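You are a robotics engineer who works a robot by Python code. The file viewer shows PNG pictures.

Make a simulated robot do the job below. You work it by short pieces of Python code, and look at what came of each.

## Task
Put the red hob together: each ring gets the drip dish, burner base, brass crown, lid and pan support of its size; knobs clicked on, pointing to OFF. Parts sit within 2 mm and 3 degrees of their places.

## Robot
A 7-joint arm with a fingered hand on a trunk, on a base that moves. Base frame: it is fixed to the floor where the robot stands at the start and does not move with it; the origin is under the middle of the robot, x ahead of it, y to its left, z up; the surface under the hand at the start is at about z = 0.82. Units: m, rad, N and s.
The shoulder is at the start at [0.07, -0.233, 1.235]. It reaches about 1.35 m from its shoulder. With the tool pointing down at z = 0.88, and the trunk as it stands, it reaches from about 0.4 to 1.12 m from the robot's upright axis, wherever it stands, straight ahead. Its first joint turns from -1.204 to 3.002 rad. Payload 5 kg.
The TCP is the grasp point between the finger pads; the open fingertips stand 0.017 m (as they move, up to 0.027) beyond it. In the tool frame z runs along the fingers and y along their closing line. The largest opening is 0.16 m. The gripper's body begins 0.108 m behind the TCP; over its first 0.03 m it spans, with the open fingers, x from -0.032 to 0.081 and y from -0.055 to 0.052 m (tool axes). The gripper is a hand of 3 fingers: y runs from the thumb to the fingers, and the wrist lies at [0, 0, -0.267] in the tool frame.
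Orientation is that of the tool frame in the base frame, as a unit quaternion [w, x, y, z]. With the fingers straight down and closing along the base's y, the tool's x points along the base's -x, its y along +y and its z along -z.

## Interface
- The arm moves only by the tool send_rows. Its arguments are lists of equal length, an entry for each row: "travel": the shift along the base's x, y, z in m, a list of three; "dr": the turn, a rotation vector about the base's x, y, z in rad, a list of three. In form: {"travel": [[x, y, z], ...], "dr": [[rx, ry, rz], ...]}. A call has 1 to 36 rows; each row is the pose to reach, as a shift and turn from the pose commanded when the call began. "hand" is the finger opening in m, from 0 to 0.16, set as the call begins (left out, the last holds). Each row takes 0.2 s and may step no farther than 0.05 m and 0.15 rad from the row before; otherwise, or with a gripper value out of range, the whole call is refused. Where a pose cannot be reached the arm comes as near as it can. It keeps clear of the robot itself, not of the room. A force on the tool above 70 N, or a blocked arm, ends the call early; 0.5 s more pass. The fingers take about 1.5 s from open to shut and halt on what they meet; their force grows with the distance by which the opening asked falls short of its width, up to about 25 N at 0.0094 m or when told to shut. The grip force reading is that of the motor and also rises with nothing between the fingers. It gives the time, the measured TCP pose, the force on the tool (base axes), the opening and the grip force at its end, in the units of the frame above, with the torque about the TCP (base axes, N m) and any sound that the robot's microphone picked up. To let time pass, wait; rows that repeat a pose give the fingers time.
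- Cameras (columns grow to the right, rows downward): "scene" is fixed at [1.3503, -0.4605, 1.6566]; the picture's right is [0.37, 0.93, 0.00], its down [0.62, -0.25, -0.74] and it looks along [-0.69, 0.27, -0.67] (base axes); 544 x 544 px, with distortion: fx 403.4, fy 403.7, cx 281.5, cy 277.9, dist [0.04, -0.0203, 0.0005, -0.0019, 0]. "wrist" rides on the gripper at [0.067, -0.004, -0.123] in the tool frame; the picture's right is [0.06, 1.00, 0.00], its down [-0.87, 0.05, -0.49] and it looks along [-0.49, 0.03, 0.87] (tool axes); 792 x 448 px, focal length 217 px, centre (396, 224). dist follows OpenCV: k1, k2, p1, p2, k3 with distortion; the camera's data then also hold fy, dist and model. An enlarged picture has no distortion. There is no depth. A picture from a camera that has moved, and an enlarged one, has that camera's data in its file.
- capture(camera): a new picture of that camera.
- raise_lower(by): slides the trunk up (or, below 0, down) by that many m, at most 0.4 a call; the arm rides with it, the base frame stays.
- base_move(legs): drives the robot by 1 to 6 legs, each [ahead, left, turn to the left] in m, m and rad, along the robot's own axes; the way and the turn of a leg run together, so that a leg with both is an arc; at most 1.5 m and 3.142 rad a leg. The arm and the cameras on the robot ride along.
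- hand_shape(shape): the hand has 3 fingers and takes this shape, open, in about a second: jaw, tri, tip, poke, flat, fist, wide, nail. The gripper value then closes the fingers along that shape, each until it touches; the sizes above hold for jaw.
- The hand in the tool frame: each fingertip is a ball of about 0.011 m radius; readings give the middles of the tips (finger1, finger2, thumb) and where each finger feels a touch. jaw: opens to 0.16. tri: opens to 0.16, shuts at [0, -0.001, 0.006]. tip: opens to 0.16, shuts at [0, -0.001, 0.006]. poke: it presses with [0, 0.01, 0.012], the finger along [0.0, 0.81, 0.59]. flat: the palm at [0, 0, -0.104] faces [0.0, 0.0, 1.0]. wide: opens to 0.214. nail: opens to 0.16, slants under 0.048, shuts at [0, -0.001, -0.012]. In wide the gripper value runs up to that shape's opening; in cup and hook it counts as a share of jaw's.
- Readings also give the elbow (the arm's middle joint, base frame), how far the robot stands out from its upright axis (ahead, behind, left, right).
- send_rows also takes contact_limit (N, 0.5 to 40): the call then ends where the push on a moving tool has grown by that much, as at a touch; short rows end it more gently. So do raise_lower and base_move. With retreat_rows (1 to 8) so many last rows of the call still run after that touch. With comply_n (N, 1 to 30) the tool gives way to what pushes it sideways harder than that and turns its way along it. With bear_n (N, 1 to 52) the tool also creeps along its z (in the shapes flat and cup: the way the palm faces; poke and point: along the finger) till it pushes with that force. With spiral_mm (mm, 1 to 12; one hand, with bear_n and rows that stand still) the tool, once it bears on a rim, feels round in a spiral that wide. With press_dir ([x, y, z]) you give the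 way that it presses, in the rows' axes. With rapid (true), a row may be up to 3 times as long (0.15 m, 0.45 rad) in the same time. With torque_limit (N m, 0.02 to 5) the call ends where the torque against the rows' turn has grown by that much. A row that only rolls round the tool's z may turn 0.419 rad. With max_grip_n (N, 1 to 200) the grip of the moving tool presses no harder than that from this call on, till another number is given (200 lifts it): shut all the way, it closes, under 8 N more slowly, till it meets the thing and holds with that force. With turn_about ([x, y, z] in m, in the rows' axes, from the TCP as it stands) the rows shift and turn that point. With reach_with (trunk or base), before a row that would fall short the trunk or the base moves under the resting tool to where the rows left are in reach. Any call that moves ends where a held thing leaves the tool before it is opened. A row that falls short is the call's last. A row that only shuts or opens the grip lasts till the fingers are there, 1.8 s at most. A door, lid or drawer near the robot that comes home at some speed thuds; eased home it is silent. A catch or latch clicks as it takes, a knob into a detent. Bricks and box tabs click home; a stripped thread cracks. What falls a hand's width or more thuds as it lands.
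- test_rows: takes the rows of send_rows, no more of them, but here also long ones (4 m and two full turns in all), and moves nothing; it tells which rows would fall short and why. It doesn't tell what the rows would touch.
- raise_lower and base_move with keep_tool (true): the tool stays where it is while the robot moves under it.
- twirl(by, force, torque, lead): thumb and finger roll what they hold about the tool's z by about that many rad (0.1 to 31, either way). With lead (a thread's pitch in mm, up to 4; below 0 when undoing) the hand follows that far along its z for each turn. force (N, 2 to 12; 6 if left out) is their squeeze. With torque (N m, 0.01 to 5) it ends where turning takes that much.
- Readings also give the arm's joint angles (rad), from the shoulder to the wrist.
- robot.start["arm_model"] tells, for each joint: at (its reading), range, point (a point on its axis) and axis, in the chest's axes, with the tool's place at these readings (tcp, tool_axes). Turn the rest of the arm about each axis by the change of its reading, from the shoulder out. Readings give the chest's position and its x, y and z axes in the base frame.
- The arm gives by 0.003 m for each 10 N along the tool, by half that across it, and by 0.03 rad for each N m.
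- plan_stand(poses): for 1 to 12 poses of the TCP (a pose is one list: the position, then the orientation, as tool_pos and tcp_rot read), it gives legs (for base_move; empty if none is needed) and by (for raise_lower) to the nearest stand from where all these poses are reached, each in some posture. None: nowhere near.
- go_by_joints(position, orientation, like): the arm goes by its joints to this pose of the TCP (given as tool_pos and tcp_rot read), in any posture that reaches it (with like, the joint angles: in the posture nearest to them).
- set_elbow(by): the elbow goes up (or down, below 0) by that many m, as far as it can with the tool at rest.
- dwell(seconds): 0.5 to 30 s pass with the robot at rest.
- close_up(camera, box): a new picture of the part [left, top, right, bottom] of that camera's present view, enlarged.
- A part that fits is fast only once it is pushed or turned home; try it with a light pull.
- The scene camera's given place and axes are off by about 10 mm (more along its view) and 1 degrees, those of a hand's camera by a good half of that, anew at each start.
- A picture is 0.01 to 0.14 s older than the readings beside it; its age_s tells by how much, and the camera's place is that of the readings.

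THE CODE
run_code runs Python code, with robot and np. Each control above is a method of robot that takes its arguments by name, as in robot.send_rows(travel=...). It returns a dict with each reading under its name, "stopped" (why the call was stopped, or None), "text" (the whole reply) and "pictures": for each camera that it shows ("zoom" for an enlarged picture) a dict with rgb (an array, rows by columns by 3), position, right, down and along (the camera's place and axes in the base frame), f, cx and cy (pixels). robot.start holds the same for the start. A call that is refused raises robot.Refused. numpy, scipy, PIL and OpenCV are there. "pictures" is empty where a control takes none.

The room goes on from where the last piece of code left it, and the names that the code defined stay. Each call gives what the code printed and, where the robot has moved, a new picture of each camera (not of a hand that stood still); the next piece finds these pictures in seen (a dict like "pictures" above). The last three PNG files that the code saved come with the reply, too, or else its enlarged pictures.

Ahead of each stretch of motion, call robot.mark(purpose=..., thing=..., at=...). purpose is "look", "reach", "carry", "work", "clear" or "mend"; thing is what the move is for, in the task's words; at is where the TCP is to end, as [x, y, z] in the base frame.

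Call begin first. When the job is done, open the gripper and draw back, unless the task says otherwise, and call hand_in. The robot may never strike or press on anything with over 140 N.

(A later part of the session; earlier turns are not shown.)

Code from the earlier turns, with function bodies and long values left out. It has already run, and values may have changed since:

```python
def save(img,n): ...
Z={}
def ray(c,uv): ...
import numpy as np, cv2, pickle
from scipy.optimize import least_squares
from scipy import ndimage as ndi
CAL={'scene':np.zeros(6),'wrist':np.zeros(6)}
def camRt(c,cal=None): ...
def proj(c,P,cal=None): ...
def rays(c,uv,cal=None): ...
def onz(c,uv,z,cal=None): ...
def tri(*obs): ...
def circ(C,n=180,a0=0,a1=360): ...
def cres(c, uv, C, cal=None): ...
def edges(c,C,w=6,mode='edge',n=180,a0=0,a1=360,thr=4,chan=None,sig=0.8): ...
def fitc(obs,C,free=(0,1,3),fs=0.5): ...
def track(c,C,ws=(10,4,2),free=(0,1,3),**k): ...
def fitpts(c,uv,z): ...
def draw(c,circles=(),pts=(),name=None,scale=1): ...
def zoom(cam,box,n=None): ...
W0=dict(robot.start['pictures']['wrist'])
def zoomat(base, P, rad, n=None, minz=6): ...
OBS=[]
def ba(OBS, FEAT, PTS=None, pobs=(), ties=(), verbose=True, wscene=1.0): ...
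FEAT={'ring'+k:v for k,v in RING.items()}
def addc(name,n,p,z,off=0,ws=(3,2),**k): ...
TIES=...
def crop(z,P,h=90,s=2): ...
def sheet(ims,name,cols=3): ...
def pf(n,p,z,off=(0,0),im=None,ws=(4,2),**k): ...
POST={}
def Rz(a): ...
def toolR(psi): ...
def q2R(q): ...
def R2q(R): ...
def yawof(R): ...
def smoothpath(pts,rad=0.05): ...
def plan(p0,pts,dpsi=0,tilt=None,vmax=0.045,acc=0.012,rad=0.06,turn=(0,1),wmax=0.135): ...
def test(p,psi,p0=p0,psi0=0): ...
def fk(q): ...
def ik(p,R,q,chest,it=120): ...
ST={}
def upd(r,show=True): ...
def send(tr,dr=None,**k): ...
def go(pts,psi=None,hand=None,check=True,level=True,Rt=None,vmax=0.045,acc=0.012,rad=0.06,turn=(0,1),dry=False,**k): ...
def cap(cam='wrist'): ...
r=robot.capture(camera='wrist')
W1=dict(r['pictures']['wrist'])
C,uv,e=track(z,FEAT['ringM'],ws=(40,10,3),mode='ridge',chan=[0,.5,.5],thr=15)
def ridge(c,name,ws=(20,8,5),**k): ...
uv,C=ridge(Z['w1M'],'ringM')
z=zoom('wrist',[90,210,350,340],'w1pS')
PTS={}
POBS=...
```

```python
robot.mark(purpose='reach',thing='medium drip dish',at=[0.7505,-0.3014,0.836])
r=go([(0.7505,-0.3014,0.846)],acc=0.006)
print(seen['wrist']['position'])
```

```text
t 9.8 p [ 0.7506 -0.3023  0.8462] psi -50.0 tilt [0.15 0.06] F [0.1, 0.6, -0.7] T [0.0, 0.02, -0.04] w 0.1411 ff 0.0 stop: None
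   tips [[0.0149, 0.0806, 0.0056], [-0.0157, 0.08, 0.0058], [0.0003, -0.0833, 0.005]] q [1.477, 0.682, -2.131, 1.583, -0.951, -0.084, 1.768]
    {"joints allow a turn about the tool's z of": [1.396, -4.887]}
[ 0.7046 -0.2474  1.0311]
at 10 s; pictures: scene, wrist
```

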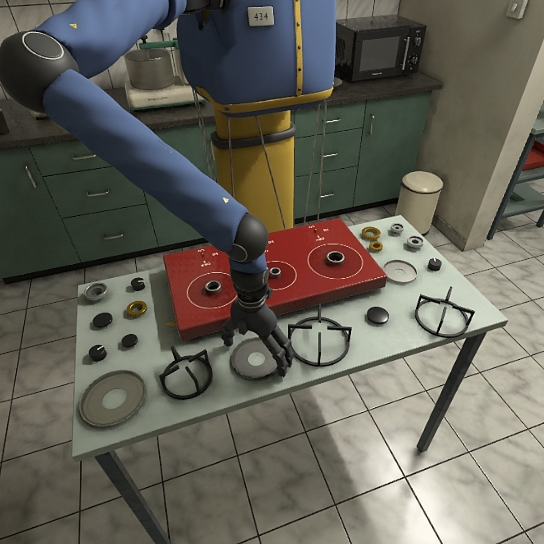

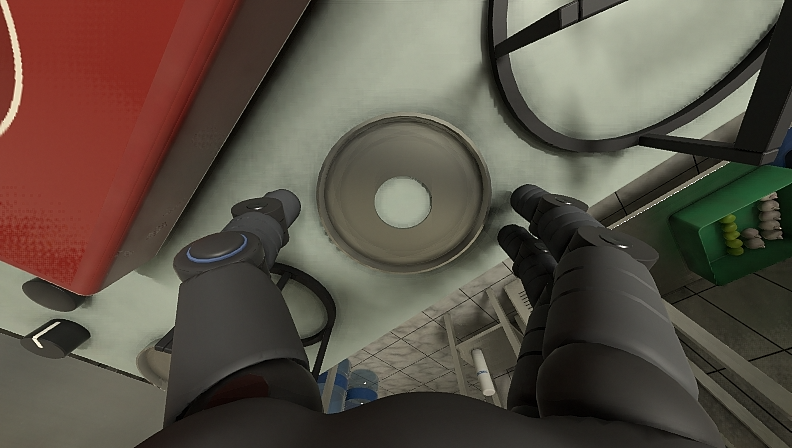

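```python
LIB5=r'''
def gradim(c,sig=1.0):
    im=c['rgb'].astype(float);im=np.sqrt(im+8)*16
    return [np.stack([ndi.gaussian_filter(im[...,k],sig,order=o) for k in range(3)],-1) for o in ((0,1),(1,0))]
def cscore(c,G,Cs,clip=5,n=90):
    s=0;H,W=G[0].shape[:2]
    for C in Cs:
        a0,a1=(C[4],C[5]) if len(C)>4 else (0,360)
        P=circ(C,n,a0,a1);p=proj(c,P);Q=P.copy();Q[:,:2]+=1e-4*np.c_[-(P[:,1]-C[1]),P[:,0]-C[0]]
        t=proj(c,Q)-p;t/=np.linalg.norm(t,axis=1)[:,None]
        i=np.floor(p).astype(int);ok=(i[:,0]>=0)&(i[:,0]<W)&(i[:,1]>=0)&(i[:,1]<H);i=i[ok];t=t[ok]
        g=G[0][i[:,1],i[:,0]]*t[:,1:2]-G[1][i[:,1],i[:,0]]*t[:,0:1]
        s+=np.minimum(np.sqrt((g**2).mean(1)),clip).sum()/n
    return s
def locate(c,Cs,srch=0.004,step=0.0003,w=2.5,fitz=False,name=None,thr=2):
    # Cs: coaxial circles (x,y,z,r[,a0,a1]); finds their common shift
    Cs=[np.array(C,float) for C in Cs];G=gradim(c,1.2);best=(-1,0,0)
    def sh(C,d): D=C.copy();D[:len(d)]+=d;return D
    for dx in np.arange(-srch,srch+1e-9,step):
        for dy in np.arange(-srch,srch+1e-9,step):
            s=cscore(c,G,[sh(C,[dx,dy]) for C in Cs])
            if s>best[0]: best=(s,dx,dy)
    d=np.array([best[1],best[2],0.])
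    for ww in (w*1.3,w):
        U=[edges(c,sh(C,d),ww,thr=thr,**({'a0':C[4],'a1':C[5]} if len(C)>4 else {})) for C in Cs]
        k=3 if fitz else 2
        f=lambda x:np.concatenate([cres(c,u,sh(C,x)) for C,u in zip(Cs,U) if len(u)])
        r=least_squares(f,d[:k],loss='cauchy',f_scale=0.7,x_scale=1e-3);d[:k]=r.x
    out=[sh(C,d) for C in Cs];U=[u[abs(cres(c,u,C))<1.6] if len(u) else u for C,u in zip(out,U)]
    print('located',out[0][:3],'shift mm',np.round(d*1e3,2),'n',[len(u) for u in U],'res %.2f'%np.median(abs(r.fun)),'r',[round(float(fitc([(c,u)],C[:4],(3,))[0][3]),4) if len(u)>5 else None for C,u in zip(out,U)])
    if name: draw(c,out,name=name)
    return out,U
'''
open('lib5.py','w').write(LIB5);exec(LIB5)
W=cap();z=zoomat(W,FEAT['dArim'],.07,'w2dA')
o,U=locate(z,[FEAT['dArim'],FEAT['dAhole']],name='t1',fitz=True)
OBS+=[('dArim',z,U[0]),('dAhole',z,U[1])]
z=zoom('wrist',[0,0,280,158],'w2M');uv,C=ridge(z,'ringM');print(len(uv),C);OBS.append(('ringM',z,uv))
ba(OBS,FEAT,PTS,POBS,TIES)
robot.mark(purpose='reach',thing='medium drip dish',at=[0.7505,-0.3014,0.836])
d=FEAT['dArim'][:2]-ST['p'][:2];print(d)
r=send([[d[0]*min(1,i/4),d[1]*min(1,i/4),-0.001*i] for i in range(1,17)],contact_limit=3)
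```

```text
located [ 0.7507 -0.3015  0.8273] shift mm [ 0.08 -0.06 -1.33] n [163, 166] res 0.33 r [0.0617, 0.0212]
Traceback (most recent call last):
  File "code19", line 39, in <module>
    z=zoom('wrist',[0,0,280,158],'w2M');uv,C=ridge(z,'ringM');print(len(uv),C);OBS.append(('ringM',z,uv))
                                        ^^^^
TypeError: cannot unpack non-iterable NoneType object
at 10 s; pictures: t1.png
```

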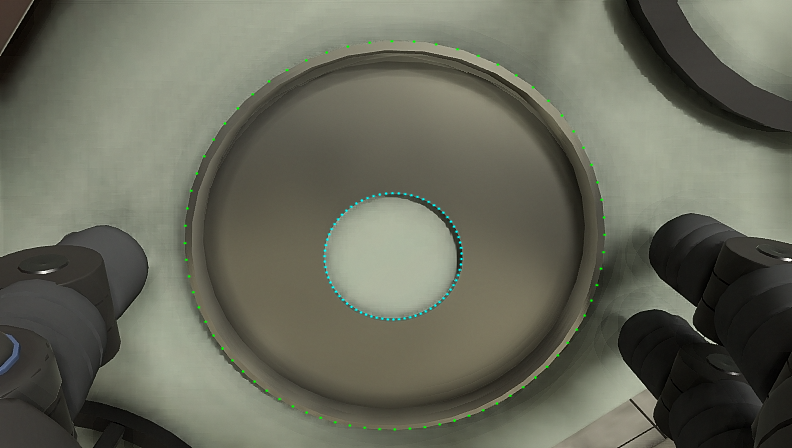

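```python
ba(OBS,FEAT,PTS,POBS,TIES)
robot.mark(purpose='reach',thing='medium drip dish',at=[0.7505,-0.3014,0.836])
d=FEAT['dArim'][:2]-ST['p'][:2];print(d)
r=send([[d[0]*min(1,i/4),d[1]*min(1,i/4),-0.001*i] for i in range(1,17)],contact_limit=3);print(r['text'])
```

```text
cal {'scene': array([ 0.0023, -0.0027, -0.0019, -0.0065, -0.0102,  0.0031]), 'wrist': array([-0.0041,  0.0029, -0.0064,  0.0044, -0.0046, -0.0053])}
sd [0.0046 0.0039 0.0034 0.0008 0.0042 0.0037 0.0005 0.0025 0.0044 0.0008 0.0027 0.0048]
colL [0.54   0.0214 0.898  0.0254] [0.8, 0.79]
colM [ 0.5274 -0.3484  0.898   0.0209] [0.29, 0.2]
colS [ 0.5338 -0.1686  0.898   0.0157] [0.56, 0.53]
dAhole [ 0.7505 -0.301   0.8255  0.0214] [0.69, 0.45, 0.52, 0.88]
dArim [ 0.7508 -0.3013  0.8337  0.0618] [0.4, 0.29, 0.74, 0.64]
dBhole [0.6056 0.2154 0.8258 0.0167] [0.35, 0.26]
dBrim [0.6056 0.2155 0.8336 0.0518] [1.73, 0.59]
dLhole [ 0.734  -0.6405  0.8256  0.0267] [0.15, 0.13]
dLrim [ 0.7341 -0.6405  0.8337  0.0718] [0.2, 0.27]
ringL [0.54   0.021  0.8833 0.0811] [0.13, 0.11]
ringM [ 0.5272 -0.3485  0.8833  0.0711] [0.53, 0.25, 0.35]
ringS [ 0.5335 -0.1688  0.8833  0.0611] [0.12, 0.11]
pL0 [ 0.6868 -0.0989  0.8824] [[-0.2, 0.0], [0.2, 0.1]]
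pL1 [ 0.724  -0.2009  0.8828] [[0.4, 0.1], [-0.2, 1.5], [-0.6, -0.5]]
pL2 [ 0.7894 -0.0616  0.883 ] [[0.7, -0.2], [-0.6, -0.3]]
pL3 [ 0.8261 -0.1646  0.8838] [[-1.1, 0.5], [0.1, 0.7], [0.2, -0.5]]
pS0 [ 0.6839 -0.4897  0.8822] [[-0.2, -0.1], [0.1, 0.1]]
pS1 [ 0.7232 -0.418   0.8827] [[0.2, 0.4], [0.3, 0.1], [-0.5, 0.1]]
pS2 [ 0.7551 -0.5281  0.8828] [[-0.2, -0.1], [0.2, 0.1]]
pS3 [ 0.7943 -0.4569  0.882 ] [[-0.5, -0.7], [-1.1, 0.4], [1.3, -0.9]]
[0.0002 0.001 ]
t 12.6 p [ 0.7519 -0.3019  0.8362] psi -50.0 tilt [0.15 0.06] F [0.2, -0.2, 0.1] T [-0.01, -0.01, 0.01] w 0.1418 ff 0.1 stop: stopped in row 11: the force on the tool changed by as much as was asked; the commanded pose now lies on the row's line, as far along as the tool got
   tips [[0.0154, 0.0819, 0.0056], [-0.0154, 0.0817, 0.0062], [0.0003, -0.0833, 0.005]] q [1.463, 0.677, -2.128, 1.567, -0.944, -0.086, 1.759]
    {"joints allow a turn about the tool's z of": [1.396, -4.887], 'stopped in row 11': "the force on the tool changed by as much as was asked; the commanded pose now lies on the row's line, as far along as the tool got"}
t: 12.6
tool_pos: [0.7519, -0.3019, 0.8362]
tcp_rot: [-0.001, 0.422, 0.906, 0.001]
force: [0.2, -0.2, 0.1]
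torque: [-0.01, -0.01, 0.01]
gripper_width: 0.1418
finger_force: 0.1
shape: jaw
fingertips: [[0.0154, 0.0819, 0.0056], [-0.0154, 0.0817, 0.0062], [0.0003, -0.0833, 0.005]]
joint angles: [1.463, 0.677, -2.128, 1.567, -0.944, -0.086, 1.759]
elbow: [0.5231, -0.5622, 1.4528]
joints allow a turn about the tool's z of: [1.396, -4.887]
trunk travel left (down, up): [-0.913, 0.027]
robot x, y, heading: [0.003, 0.0028, 0.002]
stands out: [0.844, 0.28, 0.28, 0.667]
chest position: [0.0079, -0.0059, 1.5215]
chest axes: [[1.0, 0.0001, -0.005], [-0.0001, 1.0, 0.0043], [0.005, -0.0043, 1.0]]
stopped in row 11: the force on the tool changed by as much as was asked; the commanded pose now lies on the row's line, as far along as the tool got
at 13 s; pictures: scene, wrist
```

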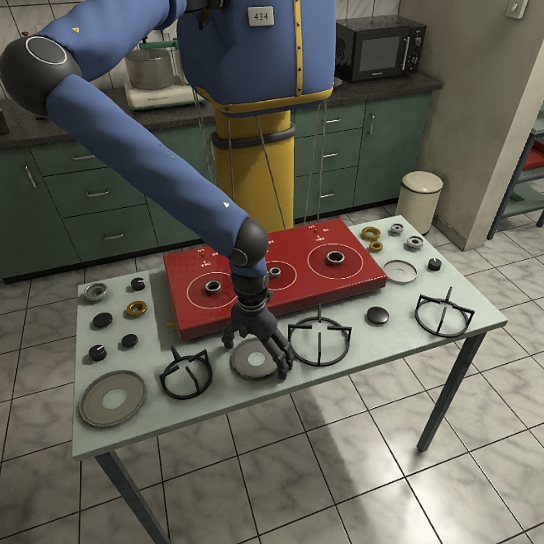

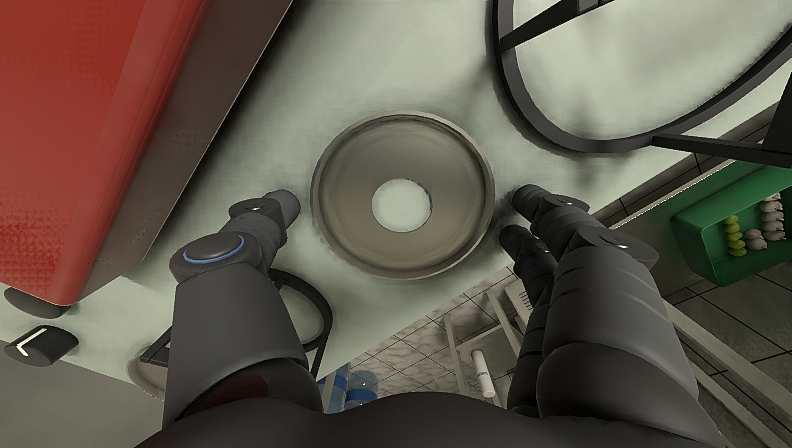

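```python
robot.mark(purpose='reach',thing='medium drip dish',at=[0.751,-0.3015,0.8368])
r=send([[-0.0008,0.0004,0.0006]]*4,hand=0.0,max_grip_n=12);print(r['text'])
```

```text
t 13.9 p [ 0.7504 -0.3018  0.8377] psi -49.9 tilt [ 0.21 -0.1 ] F [-0.4, 0.1, 0.9] T [0.02, -0.05, -0.03] w 0.1175 ff 2.4 stop: None
   tips [[0.0149, 0.0683, 0.0062], [-0.0151, 0.0675, 0.0056], [-0.0002, -0.0734, 0.0038]] q [1.463, 0.679, -2.128, 1.573, -0.942, -0.089, 1.761]
    {'mean force': [0.41, 0.49, 1.02], 'touch': [[0.0119, 0.0653, 0.0124], [-0.015, 0.0644, 0.0098], [0.0001, -0.0613, 0.006]], "joints allow a turn about the tool's z of": [1.396, -4.887]}
t: 13.9
tool_pos: [0.7504, -0.3018, 0.8377]
tcp_rot: [0.0, 0.422, 0.907, 0.002]
force: [-0.4, 0.1, 0.9]
mean force: [0.41, 0.49, 1.02]
torque: [0.02, -0.05, -0.03]
gripper_width: 0.1175
finger_force: 2.4
shape: jaw
fingertips: [[0.0149, 0.0683, 0.0062], [-0.0151, 0.0675, 0.0056], [-0.0002, -0.0734, 0.0038]]
touch: [[0.0119, 0.0653, 0.0124], [-0.015, 0.0644, 0.0098], [0.0001, -0.0613, 0.006]]
joint angles: [1.463, 0.679, -2.128, 1.573, -0.942, -0.089, 1.761]
elbow: [0.5221, -0.5627, 1.4507]
joints allow a turn about the tool's z of: [1.396, -4.887]
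trunk travel left (down, up): [-0.913, 0.027]
robot x, y, heading: [0.003, 0.0028, 0.002]
stands out: [0.84, 0.28, 0.28, 0.668]
chest position: [0.0076, -0.0058, 1.5215]
chest axes: [[1.0, 0.0, -0.0047], [0.0, 1.0, 0.0042], [0.0047, -0.0042, 1.0]]
at 14 s; pictures: scene, wrist
```

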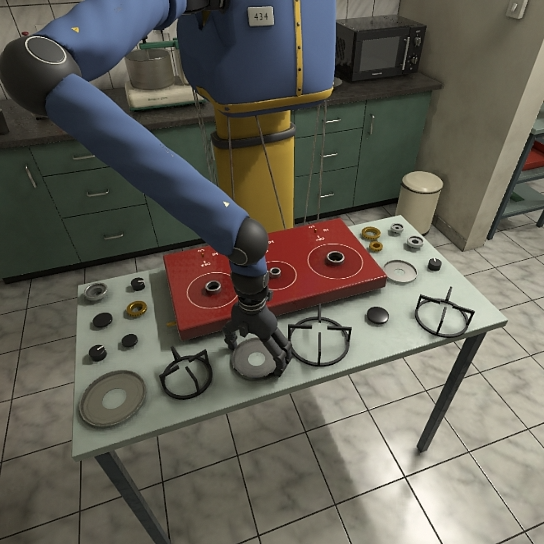

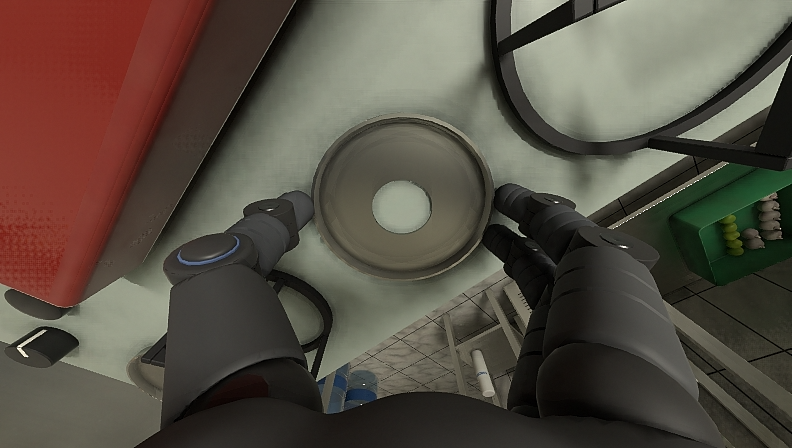

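```python
W=cap();z=zoomat(W,FEAT['dArim'],.085,'w3dA');save(z['rgb'],'t1.png')
S=cap('scene');z=zoomat(S,FEAT['dArim'],.085);save(z['rgb'],'t2.png')
```

```text
at 14 s; pictures: t1.png, t2.png
```

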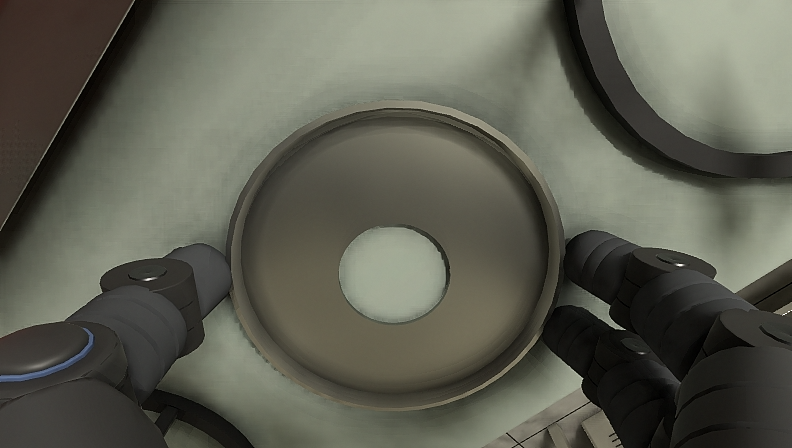

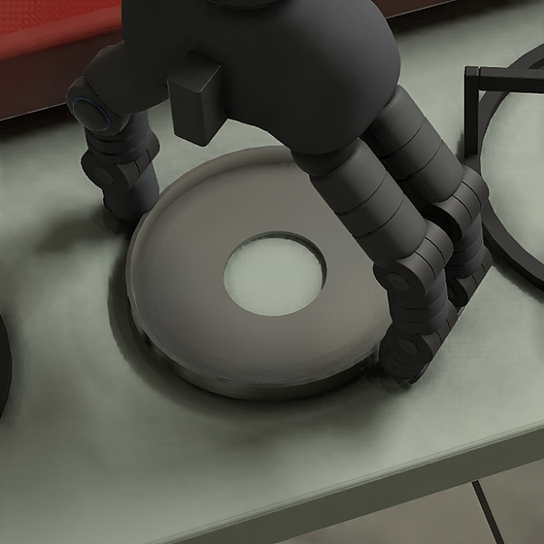

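```python
robot.mark(purpose='carry',thing='medium drip dish',at=[0.5274,-0.348,0.8975])
r=send([[0,0,z] for z in (0,0,0.001,0.003,0.007,0.012,0.017,0.02)])
```

```text
t 15.8 p [ 0.7514 -0.3022  0.8587] psi -49.9 tilt [0.15 0.06] F [0.0, -0.2, 0.2] T [-0.03, -0.01, 0.01] w 0.1126 ff 12.5 stop: None
   tips [[0.0153, 0.066, 0.0064], [-0.0152, 0.0669, 0.0065], [0.0002, -0.0731, 0.0052]] q [1.485, 0.691, -2.114, 1.599, -0.974, -0.086, 1.773]
    {'touch': [[0.0117, 0.058, 0.007], [-0.0128, 0.0592, 0.0069], [0.0001, -0.0631, 0.0072]], "joints allow a turn about the tool's z of": [1.396, -4.887]}
at 16 s; pictures: scene, wrist
```

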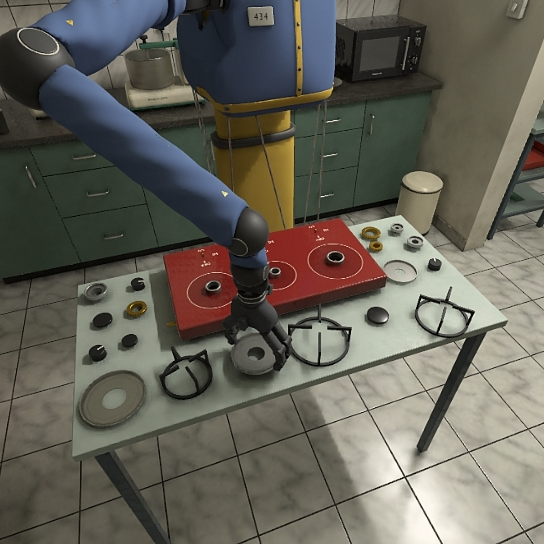

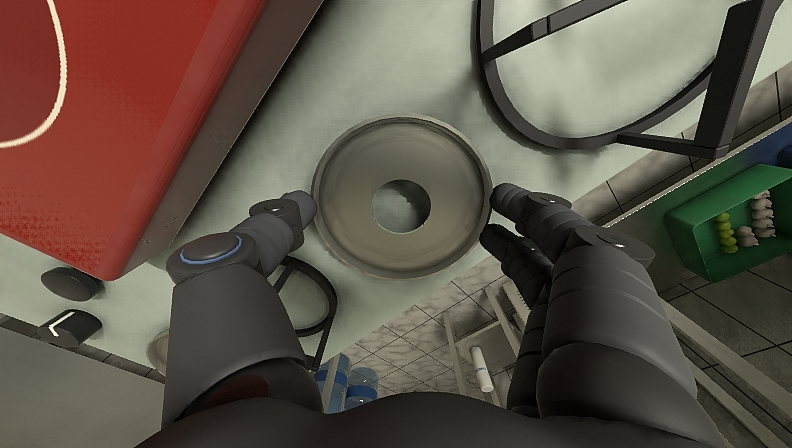

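```python
robot.mark(purpose='carry',thing='medium drip dish',at=[0.5274,-0.348,0.8975])
p=ST['p'];r=go([(p[0],p[1],0.945),(0.5286,-0.347,0.945),(0.5286,-0.347,0.922)],vmax=0.04,acc=0.008,rad=0.05)
LIB6=r'''
def vkey(c): return tuple(np.round(c['position'],5))
def ba(OBS,FEAT,PTS,pobs=(),ties=(),zpri=(),rpri=(),verbose=True,extra=None):
    from scipy.sparse import lil_matrix
    names=sorted({o[0] for o in OBS});pn=sorted({o[0] for o in pobs})
    views=sorted({vkey(o[1]) for o in list(OBS)+list(pobs) if o[1]['kind']=='wrist'});vi={v:i for i,v in enumerate(views)}
    x0=np.r_[CAL['scene'],CAL['wrist'],np.concatenate([FEAT[n] for n in names]),np.concatenate([PTS[n] for n in pn]) if pn else [],np.zeros(6*len(views))]
    k=12+4*len(names);kv=k+3*len(pn)
    def un(x):
        F={n:x[12+4*i:16+4*i] for i,n in enumerate(names)}
        return F,{n:x[k+3*i:k+3*i+3] for i,n in enumerate(pn)}
    def cal(x,c): return {'scene':x[:6]} if c['kind']=='scene' else {'wrist':x[6:12]+x[kv+6*vi[vkey(c)]:kv+6*vi[vkey(c)]+6]}
    def dep(c): return list(range(6)) if c['kind']=='scene' else list(range(6,12))+list(range(kv+6*vi[vkey(c)],kv+6*vi[vkey(c)]+6))
    def f(x,sp=None):
        F,P=un(x);r=[]
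        def add(v,d):
            r.append(np.atleast_1d(v))
            if sp is not None: sp.append((len(r[-1]),d))
        fi=lambda n:12+4*names.index(n)
        for n,c,uv in OBS:
            u=uv[::max(1,len(uv)//24)];sg=max(0.8,0.00025*c['f']/np.linalg.norm(c['position']-FEAT[n][:3]))*(0.6 if n.startswith('ring') else 1.5)
            add(cres(c,u,F[n],cal(x,c))/sg,dep(c)+list(range(fi(n),fi(n)+4)))
        for n,c,uv in pobs: add((proj(c,P[n],cal(x,c))[0]-uv)/1.5,dep(c)+list(range(k+3*pn.index(n),k+3*pn.index(n)+3)))
        add(x[:6]/[.008,.008,.015,.012,.012,.012],list(range(6)));add(x[6:12]/[.004,.004,.007,.008,.008,.008],list(range(6,12)))
        for i in range(len(views)): add(x[kv+6*i:kv+6*i+6]/[4e-4,4e-4,4e-4,1e-3,1e-3,1e-3],list(range(kv+6*i,kv+6*i+6)))
        for a,b,dz in ties:
            if a in F and b in F: add((F[a][2]-F[b][2]-dz)/1e-4,[fi(a)+2,fi(b)+2])
        for a,z,s in zpri:
            if a in F: add((F[a][2]-z)/s,[fi(a)+2])
        for a,z,s in rpri:
            if a in F: add((F[a][3]-z)/s,[fi(a)+3])
        return np.concatenate(r)
    sp=[];n=len(f(x0,sp));M=np.zeros((n,len(x0)),bool);i=0
    for m,d in sp: M[i:i+m,d]=True;i+=m
    from scipy.optimize._numdiff import approx_derivative,group_columns
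    from scipy.sparse import csc_matrix
    Ms=csc_matrix(M.astype(int));grp=group_columns(Ms)
    r=least_squares(f,x0,jac=lambda x:approx_derivative(f,x,method='2-point',sparsity=(Ms,grp)).toarray(),x_scale=1e-3,loss='soft_l1',f_scale=1.5,max_nfev=25)
    F,P=un(r.x);CAL['scene']=r.x[:6].copy();CAL['wrist']=r.x[6:12].copy();FEAT.update({k:v.copy() for k,v in F.items()});PTS.update({k:v.copy() for k,v in P.items()})
    if verbose:
        print('cal',CAL);sd=np.sqrt(np.diag(np.linalg.pinv(r.jac.T@r.jac)));print('sd',sd[:12])
        print('views (mm, mrad)\n',np.round(r.x[kv:].reshape(-1,6)*1e3,1))
        for n in names: print(n,FEAT[n],[round(float(np.sqrt((cres(c,uv,FEAT[n],cal(r.x,c))**2).mean())),2) for m,c,uv in OBS if m==n])
'''
open('lib6.py','w').write(LIB6);exec(LIB6)
ZPRI=[('dArim',0.830,3e-4)]
ba(OBS,FEAT,PTS,POBS,TIES,ZPRI)
W=cap();z=zoomat(W,FEAT['ringM'],.085,'w4M');draw(z,[FEAT['ringM'],FEAT['colM']],name='t1')
```

```text
t 18.7 p [ 0.529  -0.3498  0.92  ] psi -49.9 tilt [-0.15 -0.06] F [-0.4, 0.0, -0.8] T [0.02, 0.03, 0.02] w 0.1125 ff 12.1 stop: None
   tips [[0.0153, 0.066, 0.0064], [-0.0147, 0.0651, 0.0059], [0.0002, -0.0731, 0.0052]] q [1.566, 0.997, -2.187, 2.142, -1.037, -0.33, 1.929]
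    {'touch': [[0.0118, 0.0574, 0.007], [-0.0135, 0.0582, 0.0067], [0.0004, -0.0631, 0.0083]], "joints allow a turn about the tool's z of": [1.047, -4.887]}
cal {'scene': array([ 0.0002, -0.0013, -0.0006, -0.0082, -0.008 ,  0.0045]), 'wrist': array([-0.0039,  0.0013, -0.0031,  0.0029, -0.0059, -0.0035])}
sd [0.0047 0.001  0.0025 0.0007 0.0043 0.0039 0.0009 0.001  0.0008 0.0013 0.0029 0.005 ]
views (mm, mrad)
 [[-0.   0.1 -0.1  0.4 -0.4  0.5]
 [-0.  -0.3  0.5 -0.1  0.3 -0.5]
 [-0.   0.2 -0.4 -0.3  0.   0. ]]
colL [0.5411 0.0217 0.894  0.0253] [0.85, 0.65]
colM [ 0.5275 -0.3482  0.894   0.0209] [0.28, 0.21]
colS [ 0.5344 -0.1683  0.894   0.0157] [0.57, 0.54]
dAhole [ 0.751  -0.3014  0.8218  0.0214] [0.68, 0.45, 0.36, 0.65]
dArim [ 0.7513 -0.3017  0.83    0.0619] [0.34, 0.28, 0.26, 0.28]
dBhole [0.6073 0.2156 0.8219 0.0167] [0.37, 0.25]
dBrim [0.6075 0.2156 0.8299 0.0518] [1.83, 0.63]
dLhole [ 0.7335 -0.6412  0.8219  0.0267] [0.17, 0.17]
dLrim [ 0.7336 -0.6411  0.83    0.0719] [0.21, 0.3]
ringL [0.5412 0.0213 0.8793 0.0812] [0.1, 0.09]
ringM [ 0.5275 -0.3484  0.8792  0.0712] [0.13, 0.08, 0.22]
ringS [ 0.5341 -0.1685  0.8792  0.0612] [0.08, 0.1]
at 19 s; pictures: scene, wrist, t1.png
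```

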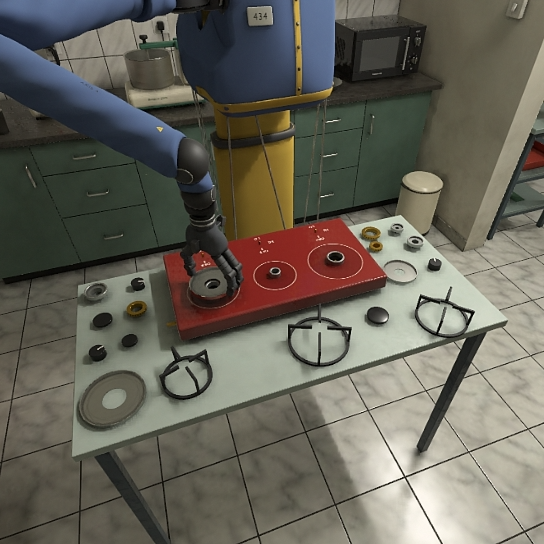

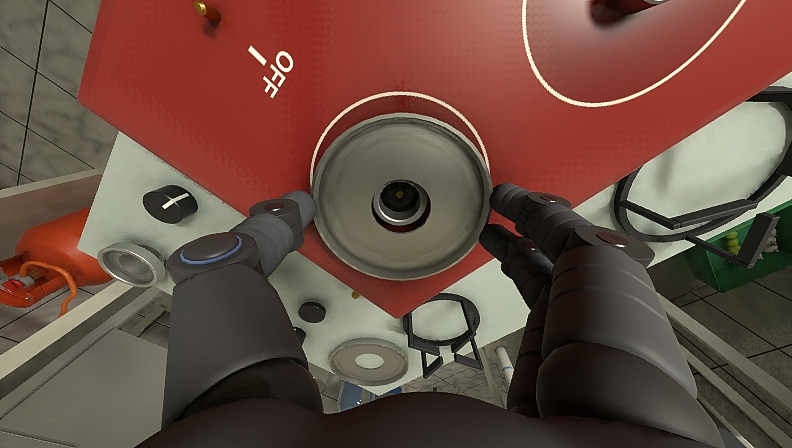

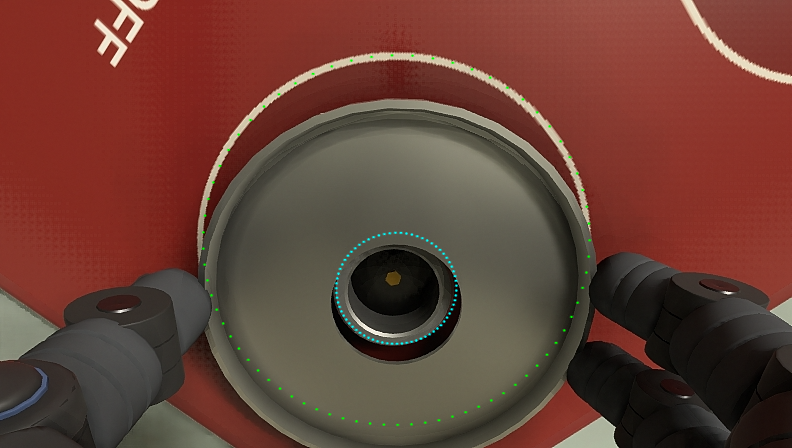

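```python
z=Z['w4M'];p=ST['p']
uv,C=ridge(z,'ringM',ws=(8,5),a0=40,a1=220);print('ring',len(uv),C);OBS.append(('ringM',z,uv))
z2=zoomat(W,FEAT['ringS'],.07,'w4S');uv,C2=ridge(z2,'ringS',ws=(12,6));print('ringS',len(uv),C2);OBS.append(('ringS',z2,uv))
c=p+ST['R']@[0,-0.0016,0.007]
o,U=locate(z,[[*c,0.0619],[c[0],c[1],c[2]-0.008,0.0215]],fitz=True,name='t1')
print('dish in tool',ST['R'].T@(o[0][:3]-p))
z3=zoomat(W,[0.375,-0.341,0.885],.01,'w4stem');save(z3['rgb'],'t2.png')
z3=zoomat(W,[0.733,-0.641,0.83],.08,'w4dL');o2,U2=locate(z3,[FEAT['dLrim'],FEAT['dLhole']],name='t3');OBS+=[('dLrim',z3,U2[0]),('dLhole',z3,U2[1])]
```

```text
ring 215 [ 0.5269 -0.3492  0.8792  0.0712]
ringS 106 [ 0.5343 -0.1691  0.8792  0.0612]
located [ 0.5283 -0.3493  0.9115] shift mm [ 0.47  1.54 -1.45] n [88, 170] res 0.49 r [0.0619, 0.0214]
dish in tool [ 0.0009 -0.0003  0.0084]
located [ 0.734  -0.6435  0.83  ] shift mm [ 0.42 -2.41  0.  ] n [165, 171] res 0.36 r [0.0721, 0.0268]
at 19 s; pictures: t1.png, t2.png, t3.png
```

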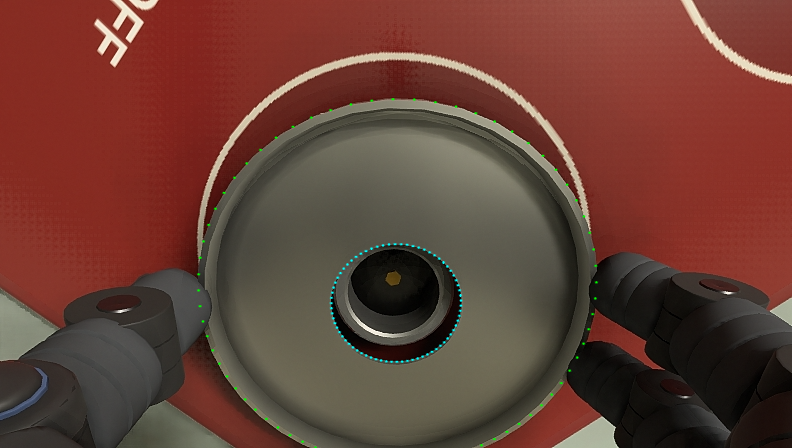

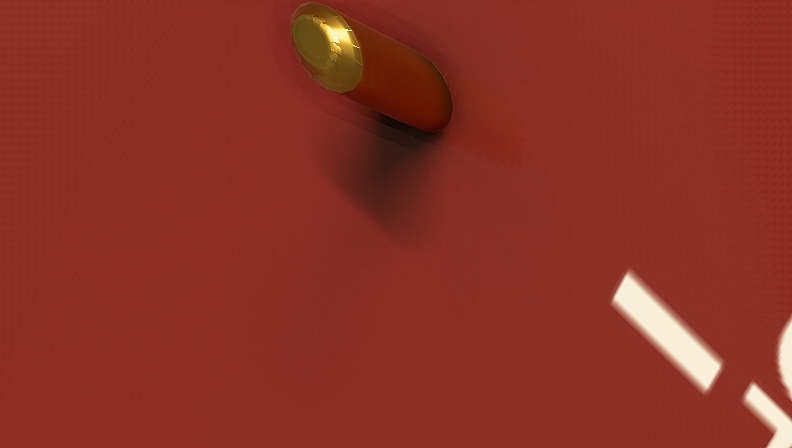

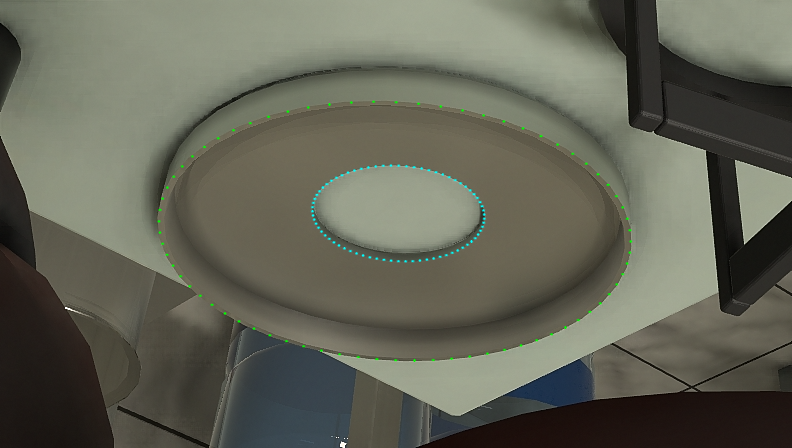

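```python
ba(OBS,FEAT,PTS,POBS,TIES,ZPRI)
z=Z['w4M'];uv,C=ridge(z,'ringM',ws=(8,5),a0=40,a1=220);print('ring',C)
o,U=locate(z,o,fitz=True,srch=0.0015);d=C[:2]-o[0][:2];print(d)
def lower(d,depth,lim=4,first=4,step=0.002,fine=0.004,over=0.003,**k):
    zs=[0.0003,0.001];
    while zs[-1]<depth+over: zs.append(zs[-1]+(step if zs[-1]<depth-fine else 0.001))
    rows=[[d[0]*min(1,(i+1)/first),d[1]*min(1,(i+1)/first),-zz] for i,zz in enumerate(zs)]
    return send(rows,contact_limit=lim,**k)
robot.mark(purpose='carry',thing='medium drip dish',at=[0.5276,-0.3497,0.8975])
r=lower(d,o[0][2]-0.010-C[2],first=2)
```

```text
cal {'scene': array([ 0.0029, -0.0017, -0.001 , -0.0081, -0.0104,  0.0026]), 'wrist': array([-0.0035,  0.001 , -0.0032,  0.0032, -0.0046, -0.0064])}
sd [0.0023 0.0009 0.0021 0.0007 0.0019 0.0016 0.0008 0.0007 0.0006 0.0009 0.0014 0.0021]
views (mm, mrad)
 [[ 0.3 -0.1  0.5  0.2  0.3 -0.6]
 [-0.   0.2 -0.3  0.3 -0.4  0.8]
 [-0.1 -0.3  0.3 -0.2  0.2 -0.3]
 [-0.1  0.2 -0.6 -0.3 -0.1  0. ]]
colL [0.5401 0.0219 0.8941 0.0254] [0.85, 0.65]
colM [ 0.5275 -0.3483  0.8941  0.0209] [0.27, 0.21]
colS [ 0.5339 -0.1682  0.8941  0.0157] [0.58, 0.54]
dAhole [ 0.751  -0.3007  0.8219  0.0214] [0.7, 0.46, 0.36, 0.65]
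dArim [ 0.7513 -0.3011  0.83    0.0619] [0.35, 0.28, 0.26, 0.28]
dBhole [0.6058 0.2161 0.8219 0.0167] [0.36, 0.25]
dBrim [0.6059 0.2161 0.8299 0.0518] [1.81, 0.63]
dLhole [ 0.7345 -0.6409  0.8219  0.0267] [0.16, 0.15, 0.32]
dLrim [ 0.7346 -0.6408  0.83    0.0719] [0.19, 0.28, 0.22]
ringL [0.5401 0.0216 0.8794 0.0812] [0.09, 0.08]
ringM [ 0.5274 -0.3485  0.8792  0.0713] [0.12, 0.09, 0.23, 0.22]
ringS [ 0.5336 -0.1684  0.8793  0.0612] [0.08, 0.1, 0.07]
ring [ 0.5271 -0.3486  0.8792  0.0713]
located [ 0.5284 -0.3486  0.9114] shift mm [ 0.14  0.72 -0.1 ] n [86, 170] res 0.48 r [0.0619, 0.0214]
[-0.0013  0.    ]
t 22.7 p [ 0.5271 -0.3472  0.899 ] psi -49.9 tilt [-0.15 -0.06] F [-0.9, -1.4, 0.0] T [-0.02, 0.03, 0.03] w 0.1121 ff 12.3 stop: stopped in row 18: the force on the tool changed by as much as was asked; the commanded pose now lies on the row's line, as far along as the tool got
   tips [[0.0149, 0.066, 0.0058], [-0.0147, 0.0651, 0.0059], [0.0002, -0.0731, 0.0052]] q [1.48, 1.004, -2.122, 2.115, -1.044, -0.36, 1.902]
    {'touch': [[0.0122, 0.0578, 0.0067], [-0.0131, 0.0577, 0.0072], [-0.0004, -0.0628, 0.0078]], "joints allow a turn about the tool's z of": [1.047, -4.887], 'stopped in row 18': "the force on the tool changed by as much as was asked; the commanded pose now lies on the row's line, as far along as the tool got"}
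at 23 s; pictures: scene, wrist
```

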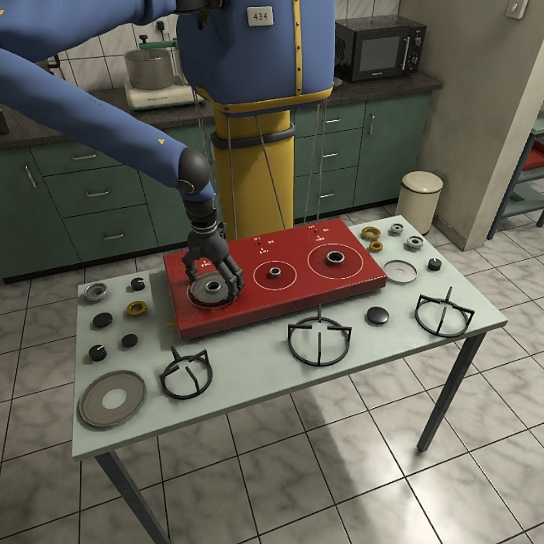

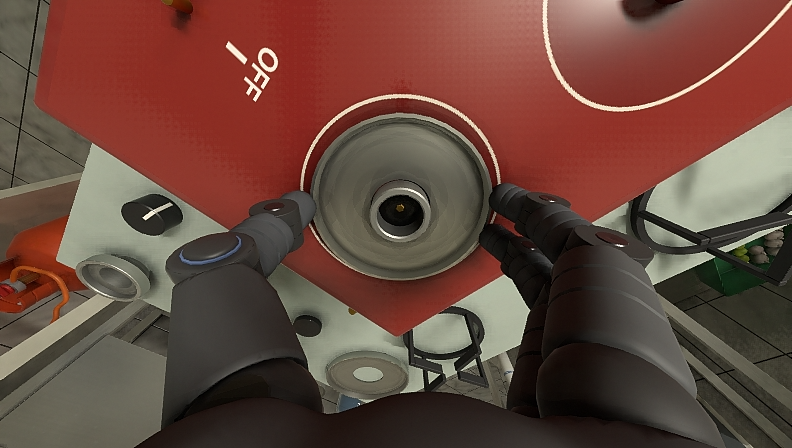

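```python
LIB7=r'''
import re,json
def getcmd():
    # commanded position, from the fingertips that test_rows predicts (nothing moves)
    est=[];R=toolR(ST['psi'])
    for e in (0.,0.00025,0.0005,0.00075):
        t=robot.test_rows(travel=[[e,e,e]],dr=[[0,0,0]])['text']
        tips=np.array(json.loads(re.search(r'(\[\[.*\]\])',t).group(1)))
        est.append((tips-ST['tips']@R.T).mean(0)-e)
    ST['cmd']=np.mean(est,0);return ST['cmd']
def send(tr,dr=None,**k):
    tr=np.atleast_2d(np.array(tr,float));dr=np.zeros_like(tr) if dr is None else np.atleast_2d(dr)
    r=upd(robot.send_rows(travel=tr.tolist(),dr=dr.tolist(),**k))
    ST['psi']+=np.degrees(dr[-1][2])
    if r['stopped'] or 'bear_n' in k or 'comply_n' in k: old=ST['cmd']+tr[-1];getcmd();print('   cmd (read back)',ST['cmd'],'planned',old)
    else: ST['cmd']=ST['cmd']+tr[-1]
    print('   p-cmd mm',np.round((ST['p']-ST['cmd'])*1e3,1))
    return r
def go(pts,psi=None,hand=None,pre=0,post=0,tilt=None,vmax=0.045,acc=0.010,rad=0.06,turn=(0,1),dry=False,check=True,**k):
    dpsi=0 if psi is None else psi-ST['psi']
    tr,dr=plan(ST['cmd'],np.atleast_2d(pts),dpsi,tilt,vmax,acc,rad,turn)
    tr=np.vstack([np.zeros((pre,3)),tr]+[tr[-1:]]*post);dr=np.vstack([np.zeros((pre,3)),dr]+[dr[-1:]]*post)
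    assert len(tr)<=36,len(tr)
    if check:
        t=robot.test_rows(travel=tr.tolist(),dr=dr.tolist())['text']
        if dry: print(len(tr),t);return
        assert 'every row is in reach' in t,t
    if hand is not None: k['hand']=hand
    return send(tr,dr,**k)
'''
open('lib7.py','w').write(LIB7);exec(LIB7)
ST['psi']=-50.0
print(getcmd(),ST['p'])
c=ST['cmd'].copy()
robot.mark(purpose='clear',thing='medium drip dish',at=[c[0],c[1],0.93])
r=send([[0,0,0]]*2,hand=0.135)
robot.mark(purpose='reach',thing='large drip dish',at=[0.7346,-0.6408,0.837])
r=go([(c[0],c[1],0.945),(0.7346,-0.6408,0.945),(0.7346,-0.6408,0.849)],psi=-40,hand=0.16,tilt=np.radians([0.1,0.1,0]),turn=(.1,.7),post=2,rad=0.045)
```

```text
[ 0.5271 -0.3457  0.8973] [ 0.5271 -0.3472  0.899 ]
t 24.3 p [ 0.5271 -0.3473  0.8988] psi -49.9 tilt [-0.15 -0.06] F [0.5, -0.2, -0.3] T [0.0, 0.0, 0.03] w 0.1341 ff 0.0 stop: None
   tips [[0.0148, 0.0779, 0.0075], [-0.0149, 0.078, 0.0058], [0.0004, -0.0806, 0.0047]] q [1.48, 1.005, -2.122, 2.115, -1.042, -0.361, 1.901]
    {'mean force': [0.3, -0.04, 0.03], "joints allow a turn about the tool's z of": [1.047, -4.887]}
   p-cmd mm [ 0.  -1.6  1.5]
t 28.0 p [ 0.7348 -0.6393  0.8498] psi -39.9 tilt [ 0.07 -0.15] F [1.0, 0.0, -0.8] T [0.04, 0.02, 0.0] w 0.1594 ff 0.0 stop: None
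   tips [[0.0153, 0.0901, 0.0058], [-0.0149, 0.0913, 0.0057], [-0.0004, -0.0918, 0.0061]] q [1.473, 1.016, -2.143, 1.344, -0.913, 0.082, 1.07]
    {'mean force': [0.19, 0.15, -0.02], "joints allow a turn about the tool's z of": [2.094, -4.189]}
   p-cmd mm [0.2 1.5 0.8]
at 28 s; pictures: scene, wrist
```

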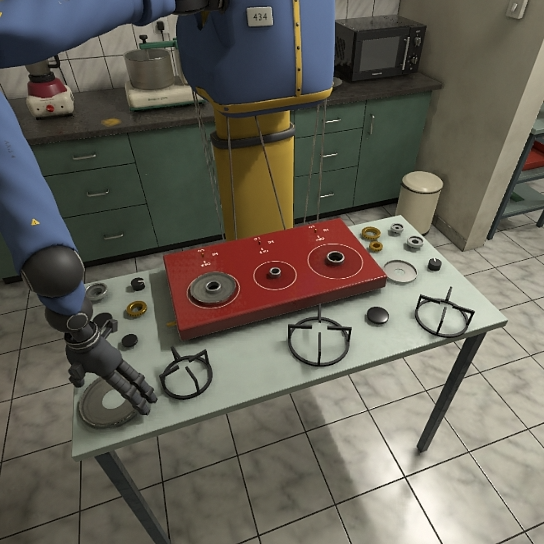

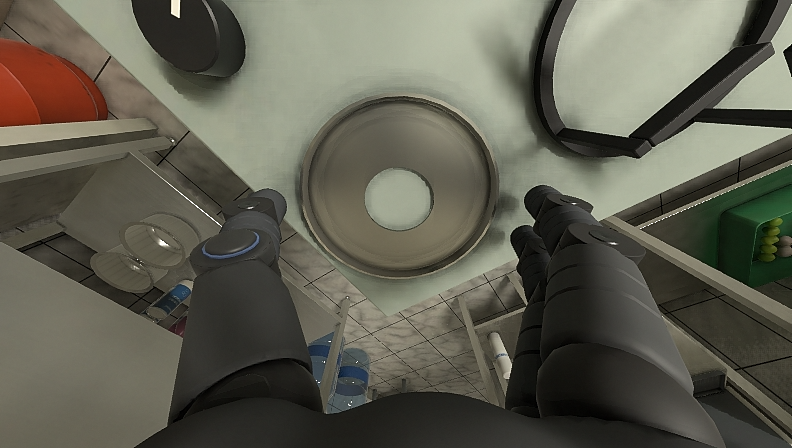

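```python
W=cap();z=zoomat(W,FEAT['dLrim'],.08,'w5dL')
o,U=locate(z,[FEAT['dLrim'],FEAT['dLhole']],name='t1',srch=0.003);OBS+=[('dLrim',z,U[0]),('dLhole',z,U[1])]
def down_to(P,acc=0.003,**k):
    # move so that the measured TCP comes to P
    return go([ST['cmd']+np.array(P)-ST['p']],acc=acc,check=False,**k)
def grip(n=12,rows=6):
    return send([[0,0,0]]*rows,hand=0.0,max_grip_n=n)
robot.mark(purpose='reach',thing='large drip dish',at=[o[0][0],o[0][1],0.8375])
r=down_to([o[0][0],o[0][1],0.8375])
r=grip(13,7)
```

```text
<string>:35: RuntimeWarning: invalid value encountered in divide
located [ 0.7318 -0.6418  0.83  ] shift mm [-2.74 -0.95  0.  ] n [66, 138] res 1.28 r [0.0713, 0.0266]
t 28.9 p [ 0.7313 -0.6433  0.8373] psi -39.9 tilt [ 0.18 -0.19] F [0.6, -0.6, -0.3] T [0.01, 0.01, 0.02] w 0.1594 ff 0.0 stop: None
   tips [[0.0153, 0.0901, 0.0058], [-0.0149, 0.0913, 0.0057], [-0.0004, -0.0918, 0.0061]] q [1.452, 1.012, -2.142, 1.328, -0.897, 0.082, 1.063]
    {"joints allow a turn about the tool's z of": [2.094, -4.189]}
   p-cmd mm [-0.3 -0.   0.6]
t 31.5 p [ 0.7311 -0.6432  0.8375] psi -39.9 tilt [ 0.11 -0.04] F [0.1, 0.6, 0.4] T [-0.02, 0.02, -0.05] w 0.136 ff 12.9 stop: None
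   tips [[0.0147, 0.0776, 0.0065], [-0.0147, 0.078, 0.007], [0.0006, -0.0803, 0.0056]] q [1.454, 1.011, -2.142, 1.33, -0.899, 0.082, 1.063]
    {'mean force': [0.1, -0.16, 0.23], 'touch': [[0.0146, 0.0688, 0.0072], [-0.0132, 0.0705, 0.0072], [0.0011, -0.071, 0.0063]], "joints allow a turn about the tool's z of": [2.094, -4.189]}
   p-cmd mm [-0.5  0.1  0.8]
at 32 s; pictures: scene, wrist, t1.png
```

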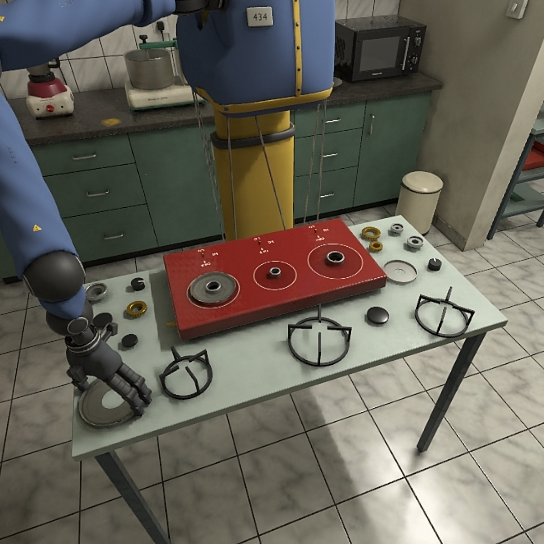

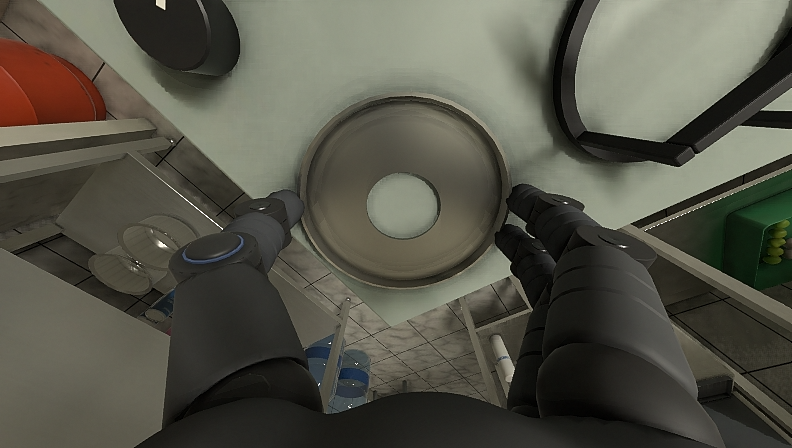

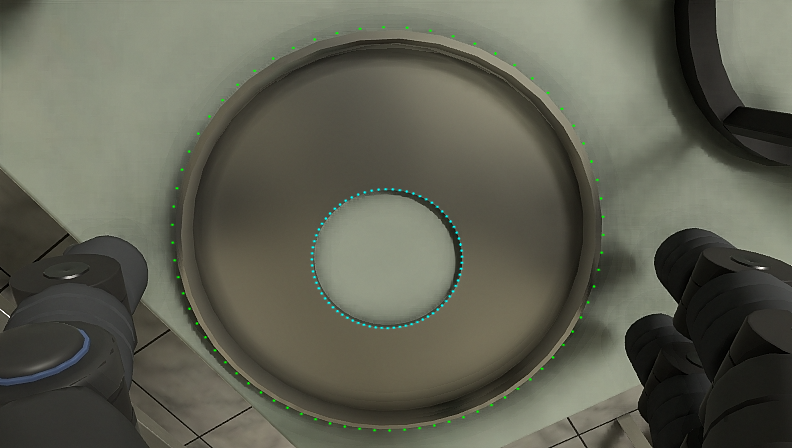

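```python
OBS=OBS[:-2]
def intool(P): return ST['R'].T@(np.array(P[:3])-ST['p'])
def locz(c,Cs,zr=0.004,srch=0.003,step=0.0004,name=None,**k):
    # like locate, but first searches along the line of sight too
    Cs=[np.array(C,float) for C in Cs];G=gradim(c,1.3);t=camRt(c)[1];v=Cs[0][:3]-t;v/=-v[2];best=(-1,None)
    for dz in np.arange(-zr,zr+1e-9,0.001):
        for dx in np.arange(-srch,srch+1e-9,step):
            for dy in np.arange(-srch,srch+1e-9,step):
                d=np.array([dx,dy,0])-v*dz
                s=cscore(c,G,[np.r_[C[:3]+d,C[3:]] for C in Cs],n=60)
                if s>best[0]: best=(s,d)
    return locate(c,[np.r_[C[:3]+best[1],C[3:]] for C in Cs],srch=0.0004,step=0.0002,fitz=True,name=name,**k)
o,U=locz(Z['w5dL'],[FEAT['dLrim'],FEAT['dLhole']],name='t2');OBS+=[('dLrim',Z['w5dL'],U[0]),('dLhole',Z['w5dL'],U[1])]
W=cap();z=zoomat(W,FEAT['dLrim'],.085)
c=ST['p']+ST['R']@[0.001,0,0.009]
o,U=locz(z,[[*c,0.0719],[c[0],c[1],c[2]-0.008,0.0267]],name='t1');print(intool(o[0]))
```

```text
located [ 0.7326 -0.6419  0.8284] shift mm [-0.19  0.01  0.43] n [154, 122] res 0.18 r [0.0719, 0.0267]
located [ 0.7341 -0.6436  0.826 ] shift mm [ 0.32 -0.43  0.47] n [149, 99] res 0.78 r [0.0719, 0.0272]
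[-0.0025  0.0016  0.0115]
at 32 s; pictures: t2.png, t1.png
```

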